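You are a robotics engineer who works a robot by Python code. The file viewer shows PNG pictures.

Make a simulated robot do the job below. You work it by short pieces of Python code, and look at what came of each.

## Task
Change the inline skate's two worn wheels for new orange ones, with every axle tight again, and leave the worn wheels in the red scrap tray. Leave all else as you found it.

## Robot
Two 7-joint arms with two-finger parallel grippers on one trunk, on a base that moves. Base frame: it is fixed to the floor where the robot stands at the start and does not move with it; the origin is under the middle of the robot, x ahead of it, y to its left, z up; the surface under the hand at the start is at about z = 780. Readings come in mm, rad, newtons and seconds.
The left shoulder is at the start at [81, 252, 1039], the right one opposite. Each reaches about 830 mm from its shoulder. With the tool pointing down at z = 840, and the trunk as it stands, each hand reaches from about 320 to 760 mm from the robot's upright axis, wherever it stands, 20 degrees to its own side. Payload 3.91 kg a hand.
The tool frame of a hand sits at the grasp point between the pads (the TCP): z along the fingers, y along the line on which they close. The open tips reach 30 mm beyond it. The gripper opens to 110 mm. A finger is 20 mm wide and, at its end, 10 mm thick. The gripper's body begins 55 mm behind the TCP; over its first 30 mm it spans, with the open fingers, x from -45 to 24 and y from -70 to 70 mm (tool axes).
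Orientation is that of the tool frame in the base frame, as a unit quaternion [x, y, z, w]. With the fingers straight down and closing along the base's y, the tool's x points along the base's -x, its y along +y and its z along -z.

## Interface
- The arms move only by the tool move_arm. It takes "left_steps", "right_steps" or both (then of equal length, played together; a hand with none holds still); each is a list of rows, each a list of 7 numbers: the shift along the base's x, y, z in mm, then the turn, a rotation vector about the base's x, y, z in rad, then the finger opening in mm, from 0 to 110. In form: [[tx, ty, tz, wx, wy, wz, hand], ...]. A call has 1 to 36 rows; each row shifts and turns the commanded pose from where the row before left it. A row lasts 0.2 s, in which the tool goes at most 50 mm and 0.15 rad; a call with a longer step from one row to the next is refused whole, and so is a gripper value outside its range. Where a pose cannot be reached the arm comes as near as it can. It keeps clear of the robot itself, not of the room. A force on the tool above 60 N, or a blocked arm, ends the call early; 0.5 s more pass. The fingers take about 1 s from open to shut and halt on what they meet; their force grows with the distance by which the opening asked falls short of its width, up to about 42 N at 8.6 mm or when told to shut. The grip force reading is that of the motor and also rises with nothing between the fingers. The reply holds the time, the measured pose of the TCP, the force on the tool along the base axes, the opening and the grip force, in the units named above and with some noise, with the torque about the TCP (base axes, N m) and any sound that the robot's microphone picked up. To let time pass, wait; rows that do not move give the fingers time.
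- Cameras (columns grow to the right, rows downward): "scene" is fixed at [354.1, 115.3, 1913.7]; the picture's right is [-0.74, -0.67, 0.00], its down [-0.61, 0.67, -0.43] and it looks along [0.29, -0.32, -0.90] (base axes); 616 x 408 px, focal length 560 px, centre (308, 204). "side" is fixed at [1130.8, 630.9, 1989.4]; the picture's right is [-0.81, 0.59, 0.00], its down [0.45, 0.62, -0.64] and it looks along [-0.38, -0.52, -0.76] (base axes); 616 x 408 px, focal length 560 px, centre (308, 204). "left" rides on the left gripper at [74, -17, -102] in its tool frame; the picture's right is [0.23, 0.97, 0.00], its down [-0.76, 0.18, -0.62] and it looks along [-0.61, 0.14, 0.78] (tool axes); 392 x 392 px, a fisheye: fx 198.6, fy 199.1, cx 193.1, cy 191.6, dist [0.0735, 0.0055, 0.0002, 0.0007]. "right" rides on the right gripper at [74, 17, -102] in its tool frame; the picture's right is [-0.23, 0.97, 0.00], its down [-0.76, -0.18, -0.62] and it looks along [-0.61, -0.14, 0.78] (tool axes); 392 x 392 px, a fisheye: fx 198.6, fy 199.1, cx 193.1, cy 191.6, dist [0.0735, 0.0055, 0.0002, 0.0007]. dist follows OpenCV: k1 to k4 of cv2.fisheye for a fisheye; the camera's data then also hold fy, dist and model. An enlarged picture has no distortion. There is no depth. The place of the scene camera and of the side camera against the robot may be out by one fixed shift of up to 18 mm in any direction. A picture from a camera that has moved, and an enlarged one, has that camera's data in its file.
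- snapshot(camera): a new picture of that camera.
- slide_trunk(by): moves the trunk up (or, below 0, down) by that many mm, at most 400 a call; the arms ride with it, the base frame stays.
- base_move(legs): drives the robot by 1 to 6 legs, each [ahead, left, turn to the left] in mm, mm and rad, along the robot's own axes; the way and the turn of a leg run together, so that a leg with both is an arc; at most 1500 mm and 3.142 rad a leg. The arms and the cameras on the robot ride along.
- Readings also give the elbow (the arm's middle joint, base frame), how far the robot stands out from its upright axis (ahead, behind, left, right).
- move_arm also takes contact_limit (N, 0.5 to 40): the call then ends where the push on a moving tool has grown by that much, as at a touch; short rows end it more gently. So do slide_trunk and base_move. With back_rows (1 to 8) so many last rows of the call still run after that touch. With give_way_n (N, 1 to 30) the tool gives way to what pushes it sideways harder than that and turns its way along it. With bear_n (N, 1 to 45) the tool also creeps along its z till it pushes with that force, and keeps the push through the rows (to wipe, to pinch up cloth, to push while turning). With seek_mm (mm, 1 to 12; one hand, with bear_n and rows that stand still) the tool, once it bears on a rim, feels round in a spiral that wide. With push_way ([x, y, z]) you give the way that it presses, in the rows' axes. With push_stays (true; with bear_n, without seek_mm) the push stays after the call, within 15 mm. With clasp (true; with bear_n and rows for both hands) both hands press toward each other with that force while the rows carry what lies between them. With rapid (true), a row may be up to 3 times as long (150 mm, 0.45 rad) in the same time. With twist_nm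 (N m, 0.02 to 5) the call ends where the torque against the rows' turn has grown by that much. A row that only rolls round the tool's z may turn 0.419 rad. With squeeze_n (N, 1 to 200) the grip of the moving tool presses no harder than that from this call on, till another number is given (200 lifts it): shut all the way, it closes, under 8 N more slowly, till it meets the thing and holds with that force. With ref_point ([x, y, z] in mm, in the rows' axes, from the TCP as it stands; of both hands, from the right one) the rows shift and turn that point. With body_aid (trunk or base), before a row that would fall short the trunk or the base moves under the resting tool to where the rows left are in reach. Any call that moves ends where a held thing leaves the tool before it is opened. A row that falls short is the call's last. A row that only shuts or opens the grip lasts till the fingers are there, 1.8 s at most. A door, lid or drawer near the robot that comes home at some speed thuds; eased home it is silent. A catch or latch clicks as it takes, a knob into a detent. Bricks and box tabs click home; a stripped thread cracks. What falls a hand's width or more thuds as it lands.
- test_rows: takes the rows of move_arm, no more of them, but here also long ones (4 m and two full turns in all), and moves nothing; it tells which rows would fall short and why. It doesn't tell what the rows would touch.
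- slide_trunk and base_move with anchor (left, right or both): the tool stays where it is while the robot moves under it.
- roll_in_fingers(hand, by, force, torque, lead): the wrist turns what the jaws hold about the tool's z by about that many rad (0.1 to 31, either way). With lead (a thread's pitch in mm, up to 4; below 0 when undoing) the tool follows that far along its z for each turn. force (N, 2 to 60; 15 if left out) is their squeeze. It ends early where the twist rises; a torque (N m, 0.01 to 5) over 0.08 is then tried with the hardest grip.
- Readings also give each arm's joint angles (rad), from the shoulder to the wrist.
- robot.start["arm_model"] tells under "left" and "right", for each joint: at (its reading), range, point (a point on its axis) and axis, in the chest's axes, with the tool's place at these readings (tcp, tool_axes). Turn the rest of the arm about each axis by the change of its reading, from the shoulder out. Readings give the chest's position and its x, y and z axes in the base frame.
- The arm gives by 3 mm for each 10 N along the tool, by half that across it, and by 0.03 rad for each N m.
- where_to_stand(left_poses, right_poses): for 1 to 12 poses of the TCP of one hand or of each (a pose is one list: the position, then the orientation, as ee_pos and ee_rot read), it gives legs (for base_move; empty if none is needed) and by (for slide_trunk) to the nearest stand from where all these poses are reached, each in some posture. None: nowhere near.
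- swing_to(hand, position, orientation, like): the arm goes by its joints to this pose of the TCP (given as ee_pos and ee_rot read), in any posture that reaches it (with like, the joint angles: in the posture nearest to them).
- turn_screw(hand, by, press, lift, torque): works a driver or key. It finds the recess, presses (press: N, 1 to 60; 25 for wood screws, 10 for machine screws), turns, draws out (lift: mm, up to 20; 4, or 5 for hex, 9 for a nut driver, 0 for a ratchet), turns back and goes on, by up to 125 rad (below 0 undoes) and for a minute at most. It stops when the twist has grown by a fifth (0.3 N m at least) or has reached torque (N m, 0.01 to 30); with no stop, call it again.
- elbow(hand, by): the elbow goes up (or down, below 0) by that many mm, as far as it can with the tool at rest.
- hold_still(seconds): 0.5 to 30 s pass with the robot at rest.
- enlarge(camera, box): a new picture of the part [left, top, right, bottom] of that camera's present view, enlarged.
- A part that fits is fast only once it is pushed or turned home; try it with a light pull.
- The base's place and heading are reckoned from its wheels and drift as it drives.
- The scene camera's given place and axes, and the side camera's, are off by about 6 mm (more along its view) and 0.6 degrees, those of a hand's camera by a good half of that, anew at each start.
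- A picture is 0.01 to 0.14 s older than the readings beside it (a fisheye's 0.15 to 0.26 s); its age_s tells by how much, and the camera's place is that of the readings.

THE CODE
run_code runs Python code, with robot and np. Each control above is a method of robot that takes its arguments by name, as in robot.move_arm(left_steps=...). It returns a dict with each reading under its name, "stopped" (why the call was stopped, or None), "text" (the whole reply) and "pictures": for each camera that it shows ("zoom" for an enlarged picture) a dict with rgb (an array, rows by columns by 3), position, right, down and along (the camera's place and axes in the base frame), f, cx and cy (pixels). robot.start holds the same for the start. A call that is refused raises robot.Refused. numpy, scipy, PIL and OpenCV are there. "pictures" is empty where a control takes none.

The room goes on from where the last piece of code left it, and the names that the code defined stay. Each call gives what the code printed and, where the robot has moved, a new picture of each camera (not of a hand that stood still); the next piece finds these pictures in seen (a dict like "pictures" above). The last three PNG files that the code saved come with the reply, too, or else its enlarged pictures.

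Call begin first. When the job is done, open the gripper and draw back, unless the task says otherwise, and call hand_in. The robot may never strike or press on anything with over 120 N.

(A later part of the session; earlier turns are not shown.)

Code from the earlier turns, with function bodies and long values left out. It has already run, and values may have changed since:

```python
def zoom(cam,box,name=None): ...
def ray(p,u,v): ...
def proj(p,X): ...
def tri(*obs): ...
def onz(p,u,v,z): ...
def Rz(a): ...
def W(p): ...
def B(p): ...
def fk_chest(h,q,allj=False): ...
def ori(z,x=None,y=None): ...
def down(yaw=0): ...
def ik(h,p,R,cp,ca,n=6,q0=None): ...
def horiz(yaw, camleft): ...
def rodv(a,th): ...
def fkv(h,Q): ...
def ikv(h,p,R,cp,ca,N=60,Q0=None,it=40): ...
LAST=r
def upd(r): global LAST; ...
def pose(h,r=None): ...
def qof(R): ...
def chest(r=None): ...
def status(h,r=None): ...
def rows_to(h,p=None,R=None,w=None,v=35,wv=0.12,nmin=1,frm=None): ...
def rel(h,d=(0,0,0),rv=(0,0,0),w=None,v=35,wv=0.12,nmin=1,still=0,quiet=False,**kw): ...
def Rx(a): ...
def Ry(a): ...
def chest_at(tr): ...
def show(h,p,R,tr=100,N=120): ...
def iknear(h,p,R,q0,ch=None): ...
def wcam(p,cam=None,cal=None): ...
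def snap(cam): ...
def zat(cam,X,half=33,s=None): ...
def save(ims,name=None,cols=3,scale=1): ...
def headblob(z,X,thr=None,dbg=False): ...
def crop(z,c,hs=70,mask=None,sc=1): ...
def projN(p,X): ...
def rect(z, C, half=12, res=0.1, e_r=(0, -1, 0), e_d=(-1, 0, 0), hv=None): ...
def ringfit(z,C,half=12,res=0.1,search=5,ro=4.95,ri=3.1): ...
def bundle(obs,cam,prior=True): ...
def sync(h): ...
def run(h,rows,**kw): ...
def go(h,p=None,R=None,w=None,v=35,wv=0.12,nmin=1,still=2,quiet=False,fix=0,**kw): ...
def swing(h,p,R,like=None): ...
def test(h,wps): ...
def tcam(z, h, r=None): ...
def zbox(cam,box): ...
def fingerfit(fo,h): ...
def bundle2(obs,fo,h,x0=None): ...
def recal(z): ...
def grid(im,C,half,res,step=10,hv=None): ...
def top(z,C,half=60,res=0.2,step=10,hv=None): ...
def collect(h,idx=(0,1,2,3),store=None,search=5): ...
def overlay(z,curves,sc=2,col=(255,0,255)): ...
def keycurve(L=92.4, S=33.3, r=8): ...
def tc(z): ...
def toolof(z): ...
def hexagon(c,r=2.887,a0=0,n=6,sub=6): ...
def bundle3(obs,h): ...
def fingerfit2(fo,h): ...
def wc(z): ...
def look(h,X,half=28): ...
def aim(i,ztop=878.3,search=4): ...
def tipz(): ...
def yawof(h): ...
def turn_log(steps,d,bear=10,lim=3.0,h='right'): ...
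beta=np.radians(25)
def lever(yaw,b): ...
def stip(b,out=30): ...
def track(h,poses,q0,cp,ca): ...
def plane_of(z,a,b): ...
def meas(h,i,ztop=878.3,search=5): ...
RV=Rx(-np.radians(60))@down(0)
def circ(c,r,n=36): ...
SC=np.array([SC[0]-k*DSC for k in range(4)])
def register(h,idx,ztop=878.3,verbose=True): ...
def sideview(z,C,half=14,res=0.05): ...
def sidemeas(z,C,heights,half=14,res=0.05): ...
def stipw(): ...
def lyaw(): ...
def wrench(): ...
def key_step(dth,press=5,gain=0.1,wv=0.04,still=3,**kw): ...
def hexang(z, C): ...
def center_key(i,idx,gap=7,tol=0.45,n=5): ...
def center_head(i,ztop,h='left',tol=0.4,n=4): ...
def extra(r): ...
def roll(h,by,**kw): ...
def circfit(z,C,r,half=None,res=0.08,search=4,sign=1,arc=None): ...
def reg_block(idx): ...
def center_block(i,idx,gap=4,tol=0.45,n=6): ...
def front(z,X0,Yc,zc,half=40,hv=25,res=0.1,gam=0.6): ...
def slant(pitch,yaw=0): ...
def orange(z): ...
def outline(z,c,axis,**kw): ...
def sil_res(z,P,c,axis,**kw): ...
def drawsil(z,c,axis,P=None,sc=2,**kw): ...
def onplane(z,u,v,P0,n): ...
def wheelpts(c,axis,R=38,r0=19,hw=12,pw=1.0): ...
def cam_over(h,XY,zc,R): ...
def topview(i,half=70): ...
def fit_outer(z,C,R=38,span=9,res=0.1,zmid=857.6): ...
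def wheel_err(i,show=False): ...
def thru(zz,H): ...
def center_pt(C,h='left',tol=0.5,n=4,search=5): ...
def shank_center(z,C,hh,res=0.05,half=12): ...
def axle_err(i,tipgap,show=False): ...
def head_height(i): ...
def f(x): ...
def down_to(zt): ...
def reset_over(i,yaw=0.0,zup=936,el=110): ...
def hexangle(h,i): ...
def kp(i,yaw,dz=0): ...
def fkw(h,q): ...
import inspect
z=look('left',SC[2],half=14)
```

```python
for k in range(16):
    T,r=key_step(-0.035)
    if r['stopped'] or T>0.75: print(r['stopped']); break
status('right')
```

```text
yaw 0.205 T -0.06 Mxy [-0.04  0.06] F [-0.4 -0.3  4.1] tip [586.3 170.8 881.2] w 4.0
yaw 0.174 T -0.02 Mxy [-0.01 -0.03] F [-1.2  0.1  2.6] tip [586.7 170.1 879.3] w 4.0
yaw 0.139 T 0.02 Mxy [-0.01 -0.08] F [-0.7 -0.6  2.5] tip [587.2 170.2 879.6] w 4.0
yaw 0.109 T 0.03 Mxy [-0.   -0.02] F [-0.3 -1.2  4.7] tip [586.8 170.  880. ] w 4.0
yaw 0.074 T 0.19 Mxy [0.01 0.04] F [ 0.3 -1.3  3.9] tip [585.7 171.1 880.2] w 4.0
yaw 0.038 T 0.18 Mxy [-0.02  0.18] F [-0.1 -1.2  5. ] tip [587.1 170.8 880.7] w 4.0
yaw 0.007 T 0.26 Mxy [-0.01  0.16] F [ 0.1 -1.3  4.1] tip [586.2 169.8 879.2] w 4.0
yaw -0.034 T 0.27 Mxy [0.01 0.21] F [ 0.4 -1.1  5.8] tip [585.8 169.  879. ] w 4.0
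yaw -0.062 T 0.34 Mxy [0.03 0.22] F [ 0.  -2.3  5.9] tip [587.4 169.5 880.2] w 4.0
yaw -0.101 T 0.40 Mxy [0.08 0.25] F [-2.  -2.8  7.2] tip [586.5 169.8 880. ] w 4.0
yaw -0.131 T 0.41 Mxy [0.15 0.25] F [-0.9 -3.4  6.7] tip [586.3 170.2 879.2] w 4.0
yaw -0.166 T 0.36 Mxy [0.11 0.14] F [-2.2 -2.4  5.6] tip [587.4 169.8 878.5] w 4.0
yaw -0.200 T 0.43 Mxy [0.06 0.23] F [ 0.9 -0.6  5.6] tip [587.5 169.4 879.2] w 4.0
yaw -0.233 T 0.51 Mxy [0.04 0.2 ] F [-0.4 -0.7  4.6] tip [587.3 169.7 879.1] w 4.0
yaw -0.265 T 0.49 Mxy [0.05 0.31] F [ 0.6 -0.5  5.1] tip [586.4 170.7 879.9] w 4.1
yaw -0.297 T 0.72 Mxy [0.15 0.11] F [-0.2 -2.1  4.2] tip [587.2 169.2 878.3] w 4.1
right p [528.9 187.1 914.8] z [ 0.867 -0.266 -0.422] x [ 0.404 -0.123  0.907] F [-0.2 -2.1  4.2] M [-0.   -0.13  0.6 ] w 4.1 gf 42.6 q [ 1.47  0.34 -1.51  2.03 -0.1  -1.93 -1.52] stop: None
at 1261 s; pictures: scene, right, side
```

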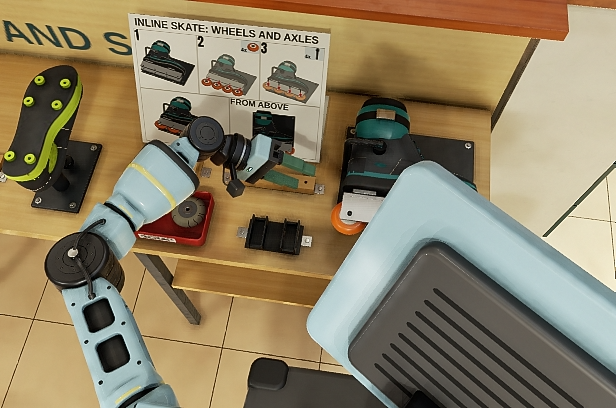

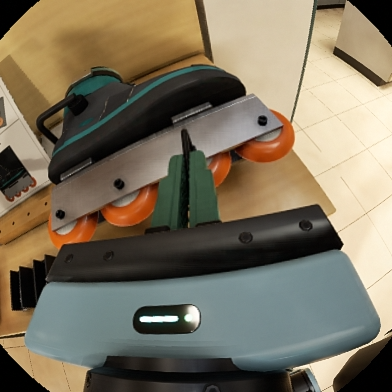

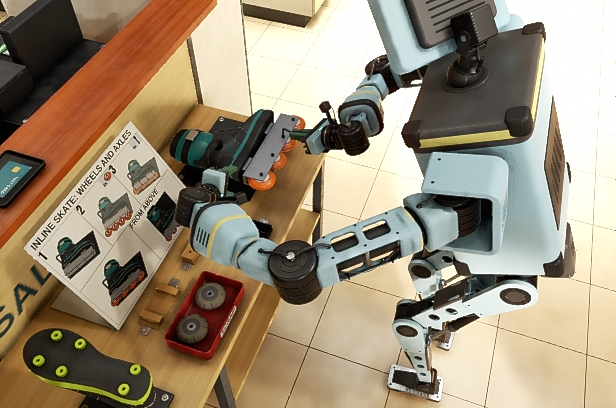

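```python
print([ (j['range']) for j in robot.start['arm_model']['right']['joints']] if 'joints' in robot.start['arm_model']['right'] else robot.start['arm_model']['right'].keys())
for k in range(4):
    T,r=key_step(-0.014)
    if r['stopped'] or T>1.05: print(r['stopped']); break
status('right')
```

```text
dict_keys(['at', 'range', 'point', 'axis', 'slides', 'tcp', 'tool_axes'])
yaw -0.299 T 1.06 Mxy [0.29 0.39] F [ 0.  -3.5  7.5] tip [587.3 169.4 878.2] w 4.1
None
right p [529.  187.4 914.7] z [ 0.866 -0.267 -0.422] x [ 0.403 -0.125  0.907] F [ 0.  -3.5  7.5] M [ 0.03 -0.04  0.86] w 4.1 gf 42.3 q [ 1.47  0.33 -1.51  2.02 -0.1  -1.94 -1.52] stop: None
at 1262 s; pictures: scene, side
```

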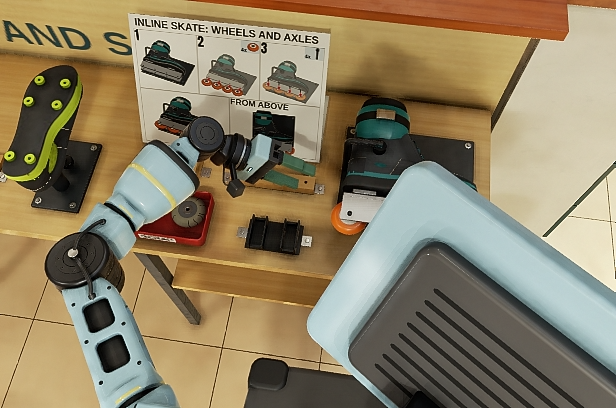

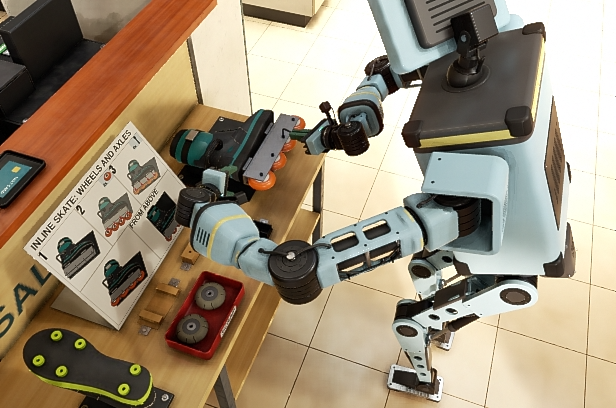

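```python
def key_out():
    for k in range(6):
        T,r=key_step(0.025,press=2)
        if T<0.08: break
    key_step(0.04,press=0); key_step(0.0,press=0)
    r=rel('right',[0,0,12],v=2,contact_limit=8,still=1)
    if r['stopped']: return r
    return rel('right',[0,0,25],v=10)
key_out()
print(robot.start['arm_model']['right']['range'])
print(test('right',[kp(3,-0.02,36),kp(3,-0.02,0),kp(3,-0.25,0),kp(3,-0.25,36),kp(1,-0.02,36),kp(1,-0.02,0),kp(1,-0.25,0)])['text'])
```

```text
yaw -0.293 T 0.53 Mxy [0.08 0.16] F [ 3.1 -0.3  3.6] tip [587.4 169.3 878.3] w 4.1
yaw -0.274 T 0.12 Mxy [-0.06  0.01] F [2.3 1.8 1.6] tip [586.1 170.4 881. ] w 4.0
yaw -0.252 T 0.00 Mxy [0.02 0.04] F [0.5 1.7 2.8] tip [585.6 170.4 879.8] w 4.0
yaw -0.210 T 0.02 Mxy [0.01 0.03] F [-0.   1.7  3.4] tip [587.  170.7 879.5] w 4.0
yaw -0.209 T -0.07 Mxy [-0.07 -0.03] F [ 0.9  3.4 -0.2] tip [587.1 170.8 879.6] w 4.0
right p [526.6 182.6 929.3] z [ 0.882 -0.195 -0.43 ] x [ 0.419 -0.094  0.903] F [-0.2 -0.5  0.2] M [ 0.01 -0.02  0.  ] w 4.0 gf 41.8 q [ 1.49  0.4  -1.5   2.1  -0.07 -1.87 -1.56] stop: None
right p [527.8 181.1 952.3] z [ 0.882 -0.193 -0.429] x [ 0.418 -0.096  0.903] F [-0.6 -0.3 -0.7] M [-0.01  0.03 -0.01] w 4.0 gf 42.1 q [ 1.52  0.39 -1.46  2.13 -0.03 -1.91 -1.59] stop: None
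[[-1.15192, 2.96706], [-0.40143, 2.56563], [-2.56563, 2.56563], [0.03491, 2.51327], [-2.86234, 2.86234], [-2.00713, 2.00713], [-3.00197, 3.00197]]
every row is in reach
every row is in reach
at 1269 s; pictures: scene, right, side
```

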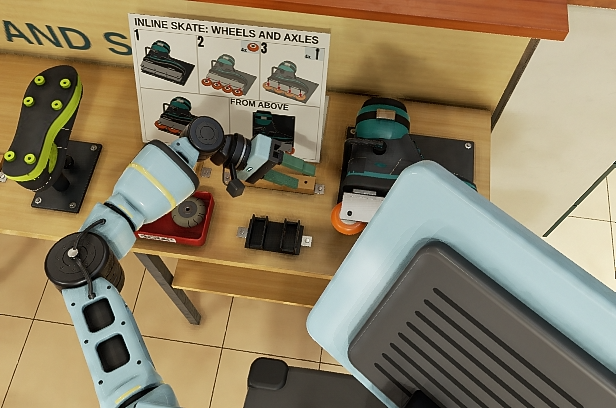

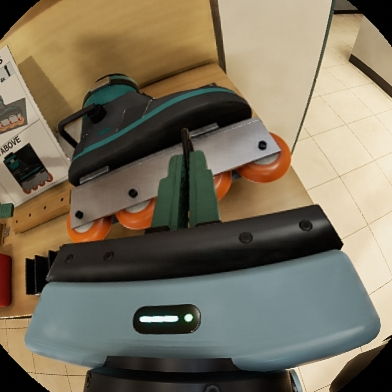

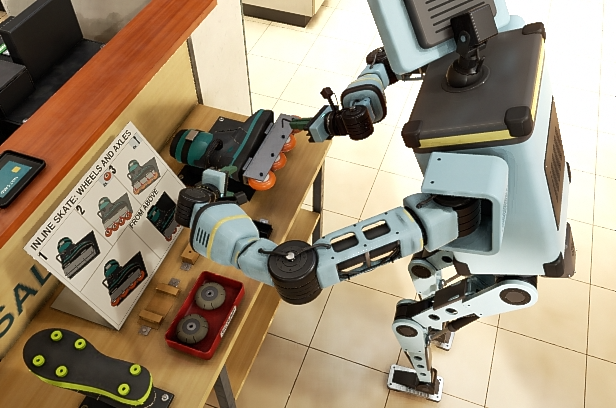

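```python
go('right',*kp(3,-0.02,36))
go('right',*kp(3,-0.02,11),v=8)
e=center_key(3,(0,1,2))
print(stipw(),lyaw())
```

```text
right p [522.4  92.8 950.3] z [ 0.902 -0.025 -0.431] x [ 0.431 -0.015  0.902] F [-0.6  0.  -0.6] M [0.05 0.02 0.02] w 4.0 gf 42.0 q [ 1.51  0.81 -1.45  2.34  0.02 -1.53 -1.65] stop: None
right p [523.5  91.5 926.7] z [ 0.903 -0.023 -0.429] x [ 0.429 -0.014  0.903] F [-0.1  0.2 -1.2] M [-0.02  0.    0.03] w 4.0 gf 41.8 q [ 1.48  0.81 -1.5   2.31 -0.05 -1.5  -1.61] stop: None
  err [ 1.28  0.56 -2.36]
  err [-0.15  1.12  0.17]
  err [0.2  0.19 0.27]
[584.734  91.185 886.34 ] -0.026711933668508183
at 1273 s; pictures: scene, right, side, 1081_zoom.png, 1082_zoom.png, 1083_zoom.png
```

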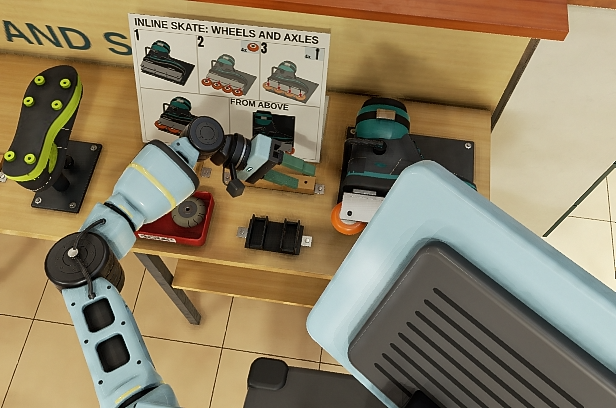

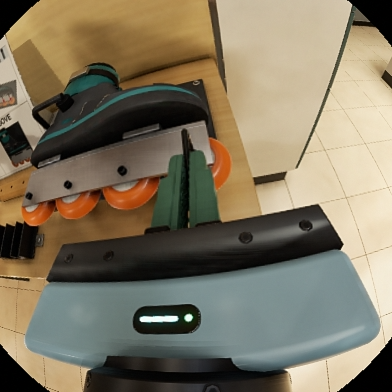

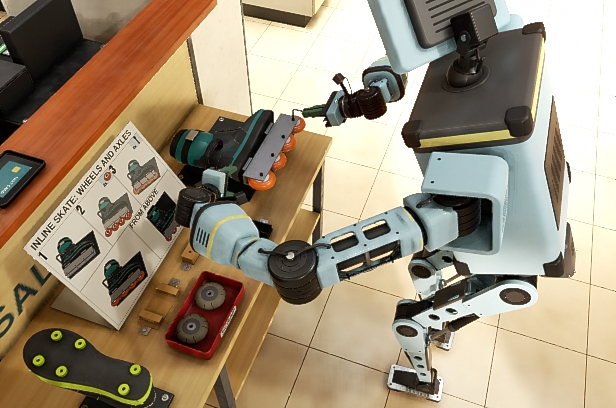

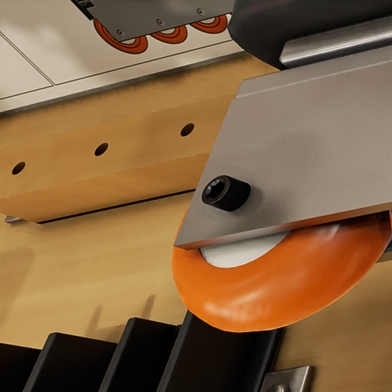

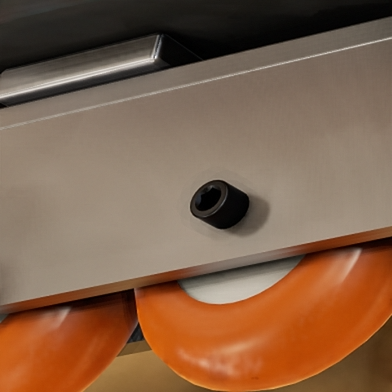

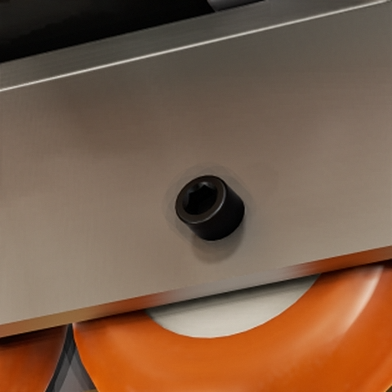

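```python
r=rel('right',[0.1,0.1,-9],v=0.7,contact_limit=4)
print(stipw())
key_step(0); key_step(0)
if stipw()[2]<881:
    for k in range(10):
        T,r=key_step(-0.025)
        if r['stopped'] or T>0.65: print(r['stopped']); break
status('right')
```

```text
STOPPED stopped in row 12 (right hand): the force on the tool changed by as much as was asked; the commanded pose now lies on the row's line, as far along as the tool got
right p [524.   90.8 918.5] z [ 0.905 -0.024 -0.424] x [ 0.424 -0.015  0.906] F [-0.3  0.3 -0.2] M [-0.04 -0.02 -0.04] w 4.0 gf 41.5 q [ 1.46  0.8  -1.51  2.29 -0.08 -1.48 -1.6 ] stop: stopped in row 12 (right hand): the force on the tool changed by as much as was asked; the commanded pose now lies on the row's line, as far along as the tool got
[584.873  89.243 881.884]
yaw -0.028 T 0.01 Mxy [ 0.02 -0.03] F [ 0.2 -0.2 -0.4] tip [584.7  90.4 881.6] w 4.0
yaw -0.028 T -0.00 Mxy [-0.01 -0.03] F [-0.3 -0.4 -0.3] tip [584.7  90.3 881.7] w 4.0
right p [523.8  91.9 918.3] z [ 0.905 -0.024 -0.424] x [ 0.424 -0.015  0.906] F [-0.3 -0.4 -0.3] M [-0.02  0.   -0.03] w 4.0 gf 41.5 q [ 1.46  0.8  -1.51  2.29 -0.08 -1.48 -1.6 ] stop: None
at 1278 s; pictures: scene, right, side
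```

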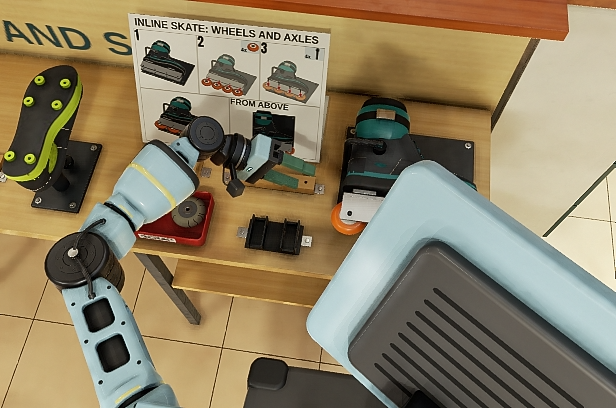

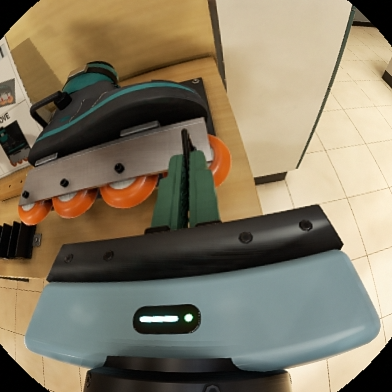

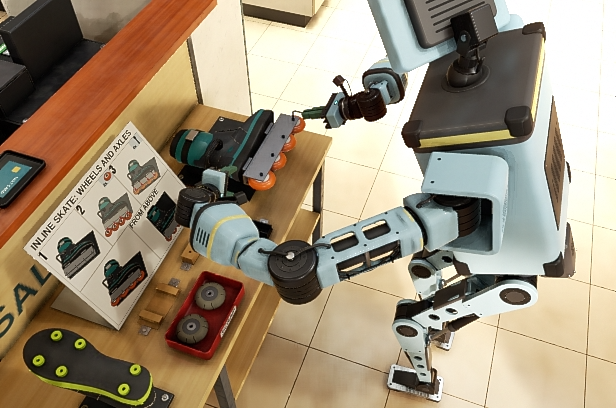

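```python
for k in range(5):
    key_step(0)
z=look('left',SC[3],half=10); save([z['rgb']])
```

```text
yaw -0.028 T -0.08 Mxy [-0.04  0.08] F [0.8 0.9 0.3] tip [583.8  90.  880.6] w 4.0
yaw -0.028 T -0.01 Mxy [-0.   -0.03] F [-0.3  0.3 -0.3] tip [583.8  90.  880.5] w 4.0
yaw -0.027 T -0.00 Mxy [0.02 0.  ] F [-0.3 -0.3  1.7] tip [584.1  90.6 879.4] w 4.0
yaw -0.027 T -0.02 Mxy [-0.01  0.01] F [0.3 0.3 2.4] tip [584.1  90.6 879.4] w 4.0
yaw -0.028 T -0.01 Mxy [-0.   -0.01] F [0.6 0.8 2.2] tip [584.   90.5 879.5] w 4.0
at 1282 s; pictures: scene, side, m101.png
```

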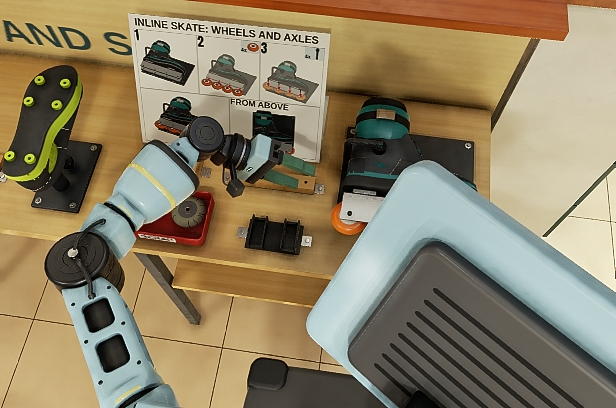

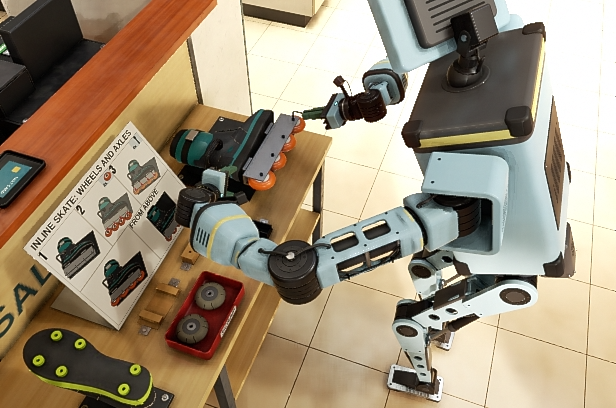

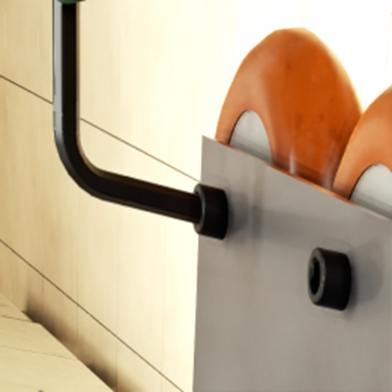

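```python
for k in range(10):
    T,r=key_step(-0.025)
    if r['stopped'] or T>0.65: print(r['stopped']); break
status('right')
```

```text
yaw -0.047 T -0.03 Mxy [-0.03 -0.04] F [-0.2 -0.2  2.5] tip [585.5  89.7 879.3] w 4.0
yaw -0.074 T -0.02 Mxy [-0.03  0.01] F [ 0.7 -0.6  4. ] tip [584.5  90.1 879.4] w 4.0
yaw -0.094 T 0.00 Mxy [-0.04  0.02] F [-1.9  0.4  5.7] tip [584.1  90.  879. ] w 4.0
yaw -0.122 T 0.06 Mxy [-0.03  0.  ] F [-1.9 -0.7  5.8] tip [585.1  90.4 878.9] w 4.0
yaw -0.148 T 0.12 Mxy [0.01 0.07] F [ 0.4 -1.7  5.6] tip [585.4  90.6 879.5] w 4.0
yaw -0.167 T 0.45 Mxy [0.11 0.33] F [-1.  -2.   7.1] tip [584.   89.5 879.9] w 4.0
yaw -0.176 T 1.00 Mxy [0.24 0.59] F [ 1.3 -5.2  7.8] tip [584.1  89.4 880. ] w 4.1
None
right p [524.  100.2 916.4] z [ 0.893 -0.16  -0.421] x [ 0.414 -0.072  0.907] F [ 1.3 -5.2  7.8] M [-0.04  0.07  0.7 ] w 4.1 gf 42.2 q [ 1.44  0.68 -1.49  2.24 -0.1  -1.69 -1.57] stop: None
at 1289 s; pictures: scene, right, side
```

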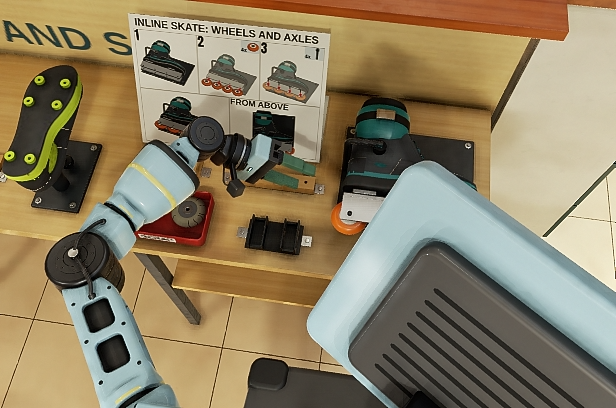

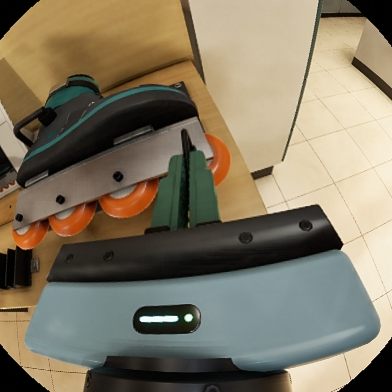

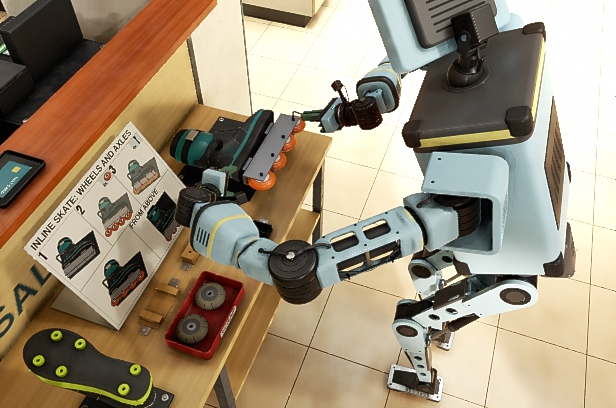

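```python
r=key_out()
if not r['stopped']:
    go('right',*kp(1,-0.02,36))
    go('right',*kp(1,-0.02,11),v=8)
    e=center_key(1,(0,2,3))
    print(stipw(),lyaw())
```

```text
yaw -0.168 T 0.44 Mxy [0.04 0.26] F [ 0.6 -1.   4.5] tip [584.1  89.5 879.9] w 4.0
yaw -0.144 T 0.07 Mxy [0.01 0.  ] F [0.8 0.3 3.3] tip [584.4  90.7 879.2] w 4.0
yaw -0.104 T 0.01 Mxy [-0.  -0.1] F [-1.   1.4  0.1] tip [585.3  90.6 878.3] w 4.0
yaw -0.104 T 0.00 Mxy [ 0.01 -0.05] F [ 0.3  1.7 -0.4] tip [585.3  90.5 878.4] w 4.0
right p [523.4  96.8 927.3] z [ 0.899 -0.097 -0.426] x [ 0.423 -0.047  0.905] F [ 0.7  0.7 -0.6] M [ 0.01 -0.02  0.03] w 4.0 gf 42.4 q [ 1.46  0.74 -1.48  2.28 -0.06 -1.61 -1.6 ] stop: None
right p [524.2  95.4 954. ] z [ 0.9   -0.099 -0.425] x [ 0.423 -0.046  0.905] F [ 0.3  0.2 -0.3] M [ 0.01  0.02 -0.04] w 4.0 gf 42.1 q [ 1.5   0.74 -1.44  2.32  0.   -1.66 -1.64] stop: None
right p [528.1 252.7 952.9] z [ 0.906 -0.015 -0.423] x [ 0.423 -0.002  0.906] F [ 0.7  0.6 -0.4] M [ 0.03 -0.03 -0.01] w 4.0 gf 42.2 q [ 1.53  0.28 -1.49  2.06 -0.03 -1.77 -1.66] stop: None
right p [527.4 252.7 925.8] z [ 0.905 -0.014 -0.425] x [ 0.425 -0.003  0.905] F [ 0.5 -0.9 -0.5] M [-0.    0.01  0.02] w 4.0 gf 42.3 q [ 1.5   0.28 -1.53  2.03 -0.08 -1.73 -1.63] stop: None
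  err [ 1.23 -1.24 -2.37]
  err [-0.66  0.15 -0.5 ]
  err [-0.62  0.37 -0.63]
  err [ 0.49  0.46 -0.6 ]
  err [ 0.5  -0.36  0.64]
[589.05  250.706 886.224] -0.013686389166780777
at 1302 s; pictures: scene, right, side, 1128_zoom.png, 1129_zoom.png, 1130_zoom.png
```

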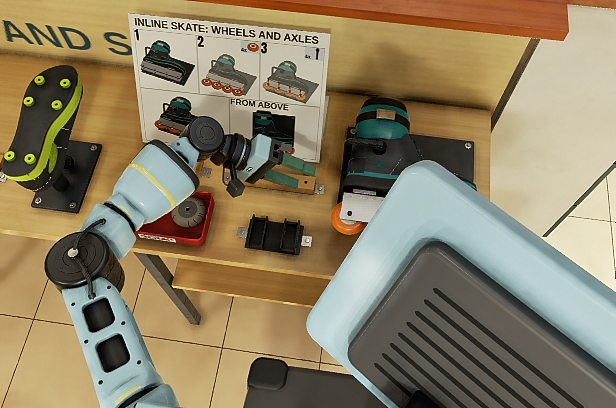

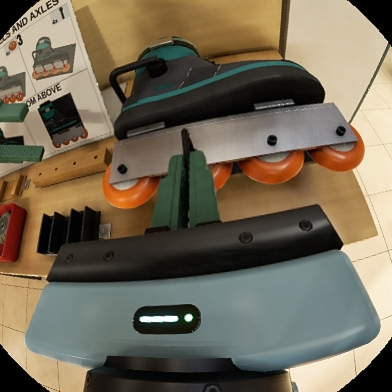

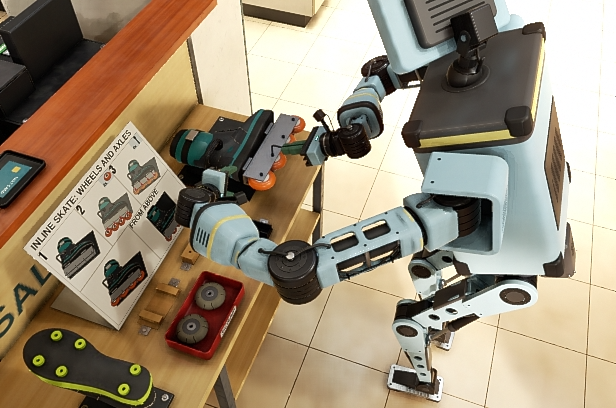

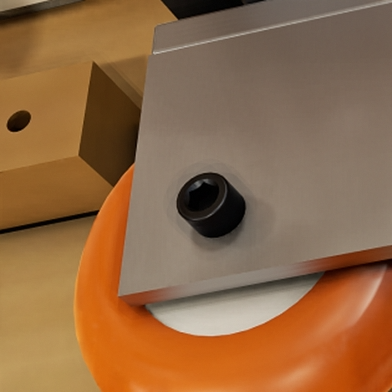

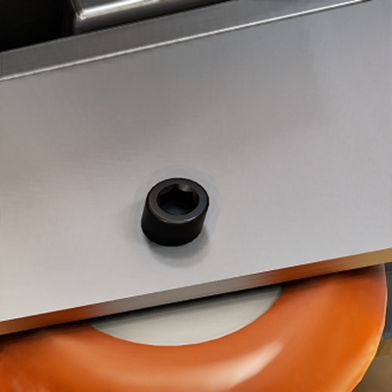

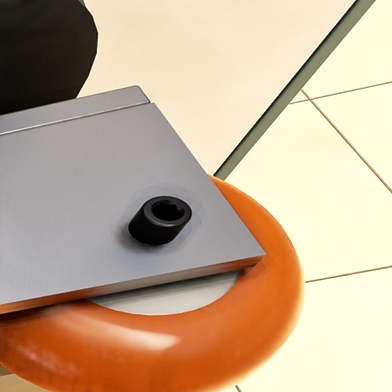

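```python
r=rel('right',[0.2,-0.1,-8.5],v=0.7,contact_limit=4)
print(stipw())
for k in range(7):
    key_step(0)
    if wrench()[0][2]>2.0 and k>=1: break
z=look('left',SC[1],half=16); save([z['rgb']])
if stipw()[2]<880.7:
    for k in range(10):
        T,r=key_step(-0.025)
        if r['stopped'] or T>0.65: print(r['stopped']); break
status('right')
```

```text
right p [528.3 250.8 914.5] z [ 0.908 -0.015 -0.42 ] x [ 0.42  -0.004  0.908] F [ 0.1 -0.3  2.1] M [-0.01 -0.1   0.  ] w 4.0 gf 42.2 q [ 1.48  0.29 -1.55  2.01 -0.1  -1.71 -1.62] stop: None
[589.361 249.736 878.169]
yaw -0.014 T 0.06 Mxy [0.06 0.  ] F [-0.  -1.3  4.5] tip [589.3 249.8 878. ] w 4.0
yaw -0.014 T 0.10 Mxy [0.06 0.02] F [ 0.1 -1.6  4.5] tip [589.3 249.8 878.1] w 4.0
yaw -0.038 T -0.01 Mxy [0.03 0.04] F [ 1.1 -0.6  5.2] tip [589.  251.1 879.2] w 4.0
yaw -0.061 T 0.05 Mxy [0.   0.06] F [ 1.2 -0.4  5.3] tip [588.  249.9 880. ] w 4.0
yaw -0.084 T 0.01 Mxy [ 0.01 -0.01] F [-1.5 -0.2  6.4] tip [588.4 248.8 878.9] w 4.0
yaw -0.114 T 0.06 Mxy [0.02 0.03] F [-0.3 -1.4  5.6] tip [588.9 249.6 879.4] w 4.0
yaw -0.134 T 0.00 Mxy [0.04 0.08] F [1.4 0.4 4.8] tip [589.5 251.2 879.4] w 4.0
yaw -0.157 T 0.37 Mxy [0.06 0.16] F [-1.3 -2.1  5.1] tip [588.6 250.6 879. ] w 4.0
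yaw -0.173 T 0.66 Mxy [0.2  0.39] F [-0.2 -3.9  7.1] tip [589.1 250.2 880.2] w 4.1
None
right p [529.1 260.9 916.8] z [ 0.892 -0.159 -0.424] x [ 0.418 -0.067  0.906] F [-0.2 -3.9  7.1] M [-0.02 -0.02  0.43] w 4.1 gf 42.3 q [ 1.46  0.18 -1.52  1.91 -0.12 -1.86 -1.58] stop: None
at 1313 s; pictures: scene, right, side, m102.png
```

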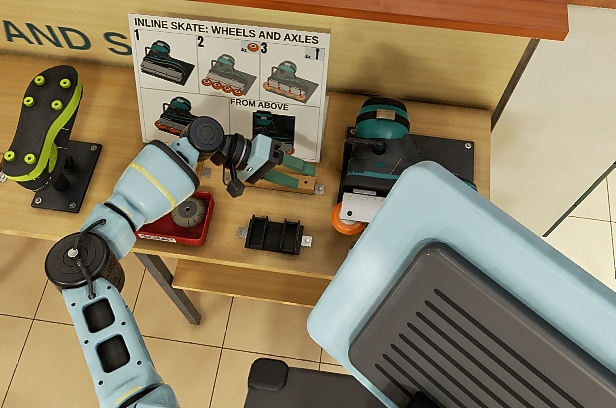

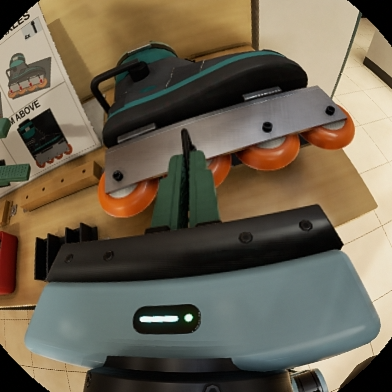

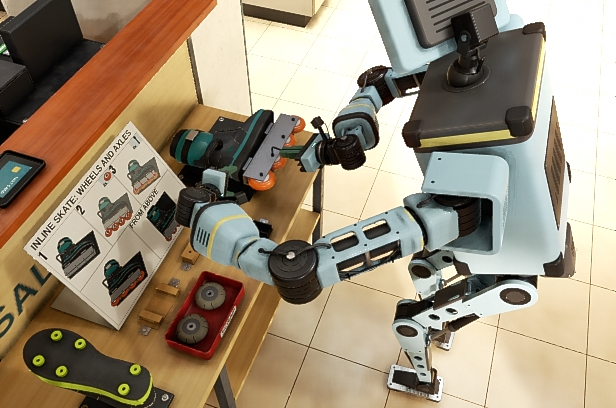

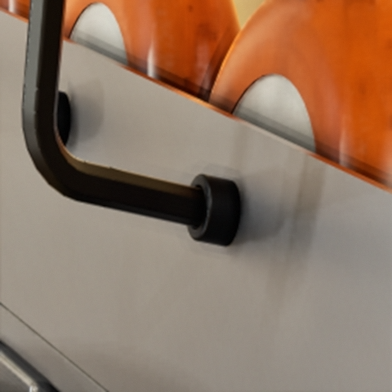

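```python
T,r=key_step(-0.012)
r=key_out()
for n in ['PL','RL','RR','PR1','RR1','PL1','RL1','RL2','RLn_','PR2','RR2','C1','RK','KEYPICK','STIP','ELB','kct','Kr','beta']:
    print(n, np.round(globals()[n],3) if isinstance(globals().get(n),(np.ndarray,float,list)) else globals().get(n))
```

```text
yaw -0.178 T 0.99 Mxy [0.24 0.48] F [-0.8 -4.8  7.1] tip [589.1 250.1 880.2] w 4.1
yaw -0.164 T 0.37 Mxy [0.07 0.26] F [2.1 0.  3.1] tip [589.3 250.4 880.3] w 4.0
yaw -0.145 T 0.08 Mxy [0.05 0.05] F [0.4 0.4 3.3] tip [588.9 249.7 879.5] w 4.0
yaw -0.103 T 0.02 Mxy [-0.04  0.07] F [0.7 2.8 1.1] tip [588.2 250.  878.9] w 4.0
yaw -0.105 T 0.00 Mxy [-0.01 -0.01] F [-1.8  2.3  0.6] tip [588.1 249.9 878.9] w 4.0
right p [528.9 256.1 927.4] z [ 0.899 -0.101 -0.426] x [ 0.423 -0.045  0.905] F [0.3 1.  0.2] M [-0.03 -0.01 -0.05] w 4.0 gf 41.7 q [ 1.48  0.22 -1.51  1.98 -0.09 -1.83 -1.61] stop: None
right p [527.9 256.1 952.6] z [ 0.899 -0.101 -0.426] x [ 0.423 -0.045  0.905] F [ 0.2  0.6 -0.4] M [0.02 0.06 0.  ] w 4.0 gf 41.6 q [ 1.51  0.21 -1.47  2.01 -0.05 -1.87 -1.65] stop: None
PL [ 550.  330. 1040.]
RL [[-0.    -1.     0.   ]
 [-0.707  0.    -0.707]
 [ 0.707 -0.    -0.707]]
RR [[-1.     0.     0.   ]
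 [ 0.     0.707  0.707]
 [ 0.     0.707 -0.707]]
PR1 [ 560.    295.94 1054.06]
RR1 [[ 0.    -1.     0.   ]
 [-0.707  0.     0.707]
 [-0.707 -0.    -0.707]]
PL1 [ 560.    321.82 1091.82]
RL1 [[ 0.     1.     0.   ]
 [ 0.707  0.    -0.707]
 [-0.707  0.    -0.707]]
RL2 [[-0.    -1.     0.   ]
 [-0.707  0.    -0.707]
 [ 0.707 -0.    -0.707]]
RLn_ [[-1.     0.     0.   ]
 [ 0.     0.707 -0.707]
 [-0.    -0.707 -0.707]]
PR2 [ 560.514  244.145 1097.939]
RR2 [[ 0.    -1.     0.   ]
 [-0.342  0.     0.94 ]
 [-0.94  -0.    -0.342]]
C1 [ 560.  290. 1060.]
RK [[-0.023 -1.     0.   ]
 [-1.     0.023  0.   ]
 [ 0.     0.    -1.   ]]
KEYPICK (array([686.047, 748.229, 817.6  ]), array([[-0.022, -1.   , -0.001],
       [-1.   ,  0.022, -0.002],
       [ 0.002,  0.001, -1.   ]]))
STIP [-7.323  0.    70.713]
ELB [21.679  0.    57.189]
kct [[ 18.298   0.     49.939]
 [ 16.599   0.     46.296]
 [ 14.901   0.     42.654]
 [ 13.202   0.     39.011]
 [ 11.504   0.     35.369]
 [  9.805   0.     31.726]
 [  8.106   0.     28.084]
 [  6.408   0.     24.441]
 [  4.709   0.     20.799]
 [  3.011   0.     17.156]
 [  1.312   0.     13.514]
 [ -0.386   0.      9.871]
 [ -2.085   0.      6.229]
 [ -3.783   0.      2.586]
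 [ -5.482   0.     -1.056]
 [ -7.18    0.     -4.699]
 [ -8.879   0.     -8.341]
 [-10.577   0.    -11.984]
 [-12.276   0.    -15.626]
 [-13.974   0.    -19.269]
 [-15.673   0.    -22.911]
 [-17.371   0.    -26.554]
 [ 18.298   0.     49.939]
 [ 19.04    0.     52.971]
 [ 18.565   0.     56.056]
 [ 16.945   0.     58.724]
 [ 14.428   0.     60.57 ]
 [ 14.428   0.     60.57 ]
 [ 11.321   0.     62.019]
 [  8.213   0.     63.468]
 [  5.106   0.     64.917]
 [  1.999   0.     66.366]
 [ -1.109   0.     67.815]
 [ -4.216   0.     69.264]
 [ -7.323   0.     70.713]]
Kr [[ 0.906  0.    -0.423]
 [ 0.    -1.     0.   ]
 [-0.423  0.    -0.906]]
beta 0.436
at 1320 s; pictures: scene, right, side
```

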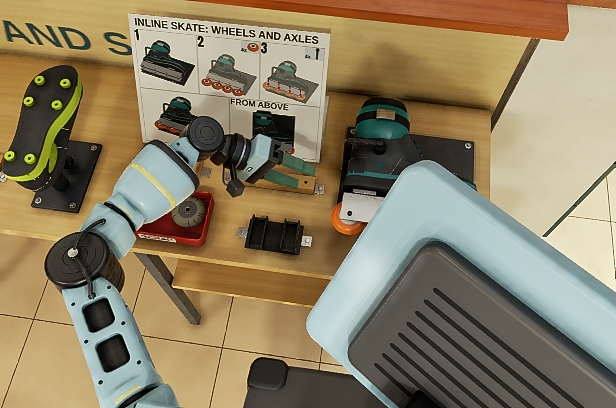

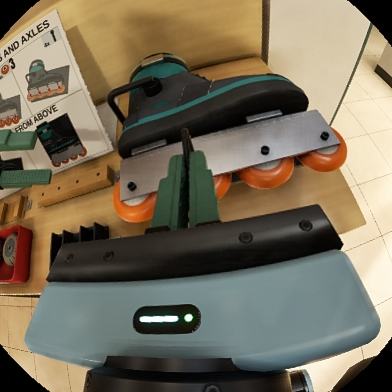

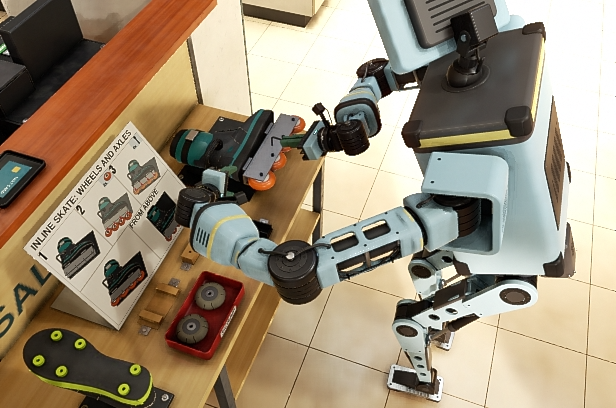

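```python
go('right',[500,150,1020],lever(0.2,beta))
print(LAST['text'])
Rl=down(np.pi/2)
pl=cam_over('left',[640,700],1045,Rl); print(pl)
test('left',[([600,520,1000],RV),(pl,Rl)])
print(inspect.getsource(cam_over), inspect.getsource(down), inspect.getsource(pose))
```

```text
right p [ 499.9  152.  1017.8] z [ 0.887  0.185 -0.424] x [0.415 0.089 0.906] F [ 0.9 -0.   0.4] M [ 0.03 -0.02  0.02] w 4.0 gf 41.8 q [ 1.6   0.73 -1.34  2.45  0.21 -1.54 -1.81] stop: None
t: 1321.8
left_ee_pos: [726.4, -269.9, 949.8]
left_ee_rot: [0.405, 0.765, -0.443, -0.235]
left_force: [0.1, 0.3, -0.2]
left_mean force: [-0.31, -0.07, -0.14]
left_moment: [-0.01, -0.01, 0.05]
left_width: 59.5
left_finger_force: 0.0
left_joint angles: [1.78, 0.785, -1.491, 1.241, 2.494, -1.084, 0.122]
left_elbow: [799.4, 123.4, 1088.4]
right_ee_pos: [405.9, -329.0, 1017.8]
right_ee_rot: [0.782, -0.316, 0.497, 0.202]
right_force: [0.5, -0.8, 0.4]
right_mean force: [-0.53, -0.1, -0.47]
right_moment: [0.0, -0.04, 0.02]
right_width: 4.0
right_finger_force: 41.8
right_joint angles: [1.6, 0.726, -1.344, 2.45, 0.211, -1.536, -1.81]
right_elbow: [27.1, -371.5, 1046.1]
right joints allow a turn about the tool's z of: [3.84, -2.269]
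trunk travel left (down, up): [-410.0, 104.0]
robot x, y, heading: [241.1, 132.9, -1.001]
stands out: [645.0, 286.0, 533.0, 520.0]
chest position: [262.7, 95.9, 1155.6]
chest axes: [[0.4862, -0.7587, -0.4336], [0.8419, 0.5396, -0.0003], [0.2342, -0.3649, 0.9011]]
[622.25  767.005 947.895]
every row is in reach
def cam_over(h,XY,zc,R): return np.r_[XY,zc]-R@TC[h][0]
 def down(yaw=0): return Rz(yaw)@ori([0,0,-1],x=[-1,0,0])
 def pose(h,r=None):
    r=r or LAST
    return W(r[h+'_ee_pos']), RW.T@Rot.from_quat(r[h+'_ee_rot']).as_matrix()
at 1322 s; pictures: scene, right, side
```

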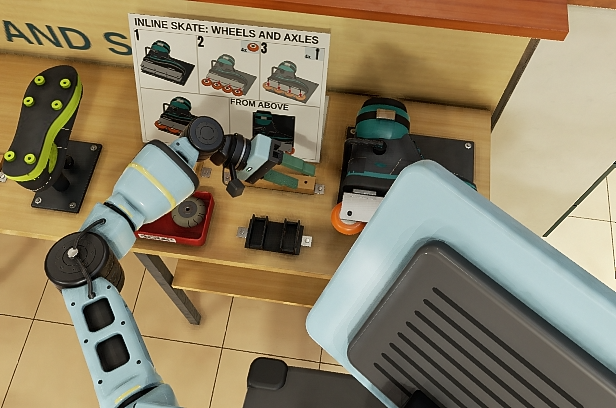

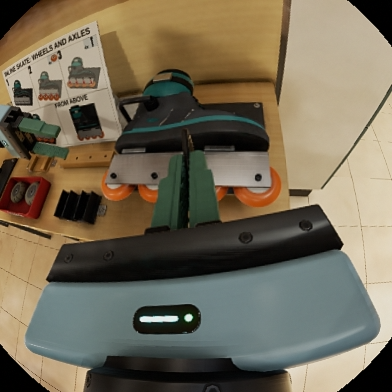

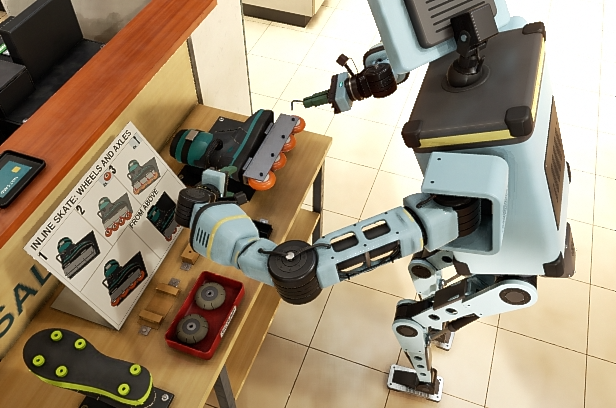

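```python
go('left',[600,520,1000],RV)
go('left',pl,Rl)
z=look('left',[690,735,795],half=70)
z0=zoom('scene',[130,130,260,216]) if False else None
save([top(z,[690,735,795.5],half=80,res=0.2), z['rgb']],cols=2)
```

```text
left p [ 600.1  520.  1000.8] z [ 0.003 -0.868 -0.496] x [-1.    -0.003 -0.002] F [-0.  -0.2  0. ] M [ 0.   -0.01  0.03] w 59.5 gf 0.1 q [ 1.82  0.98 -1.43  1.36  2.5  -1.2   0.16] stop: None
left p [622.7 767.3 946.4] z [ 0.004 -0.001 -1.   ] x [ 0.002 -1.     0.001] F [0.1 0.4 0.3] M [-0.03  0.01 -0.01] w 59.5 gf 0.0 q [ 2.16  0.94 -1.9   1.04  1.75 -1.43  1.67] stop: None
at 1327 s; pictures: scene, left, side, m103.png
```

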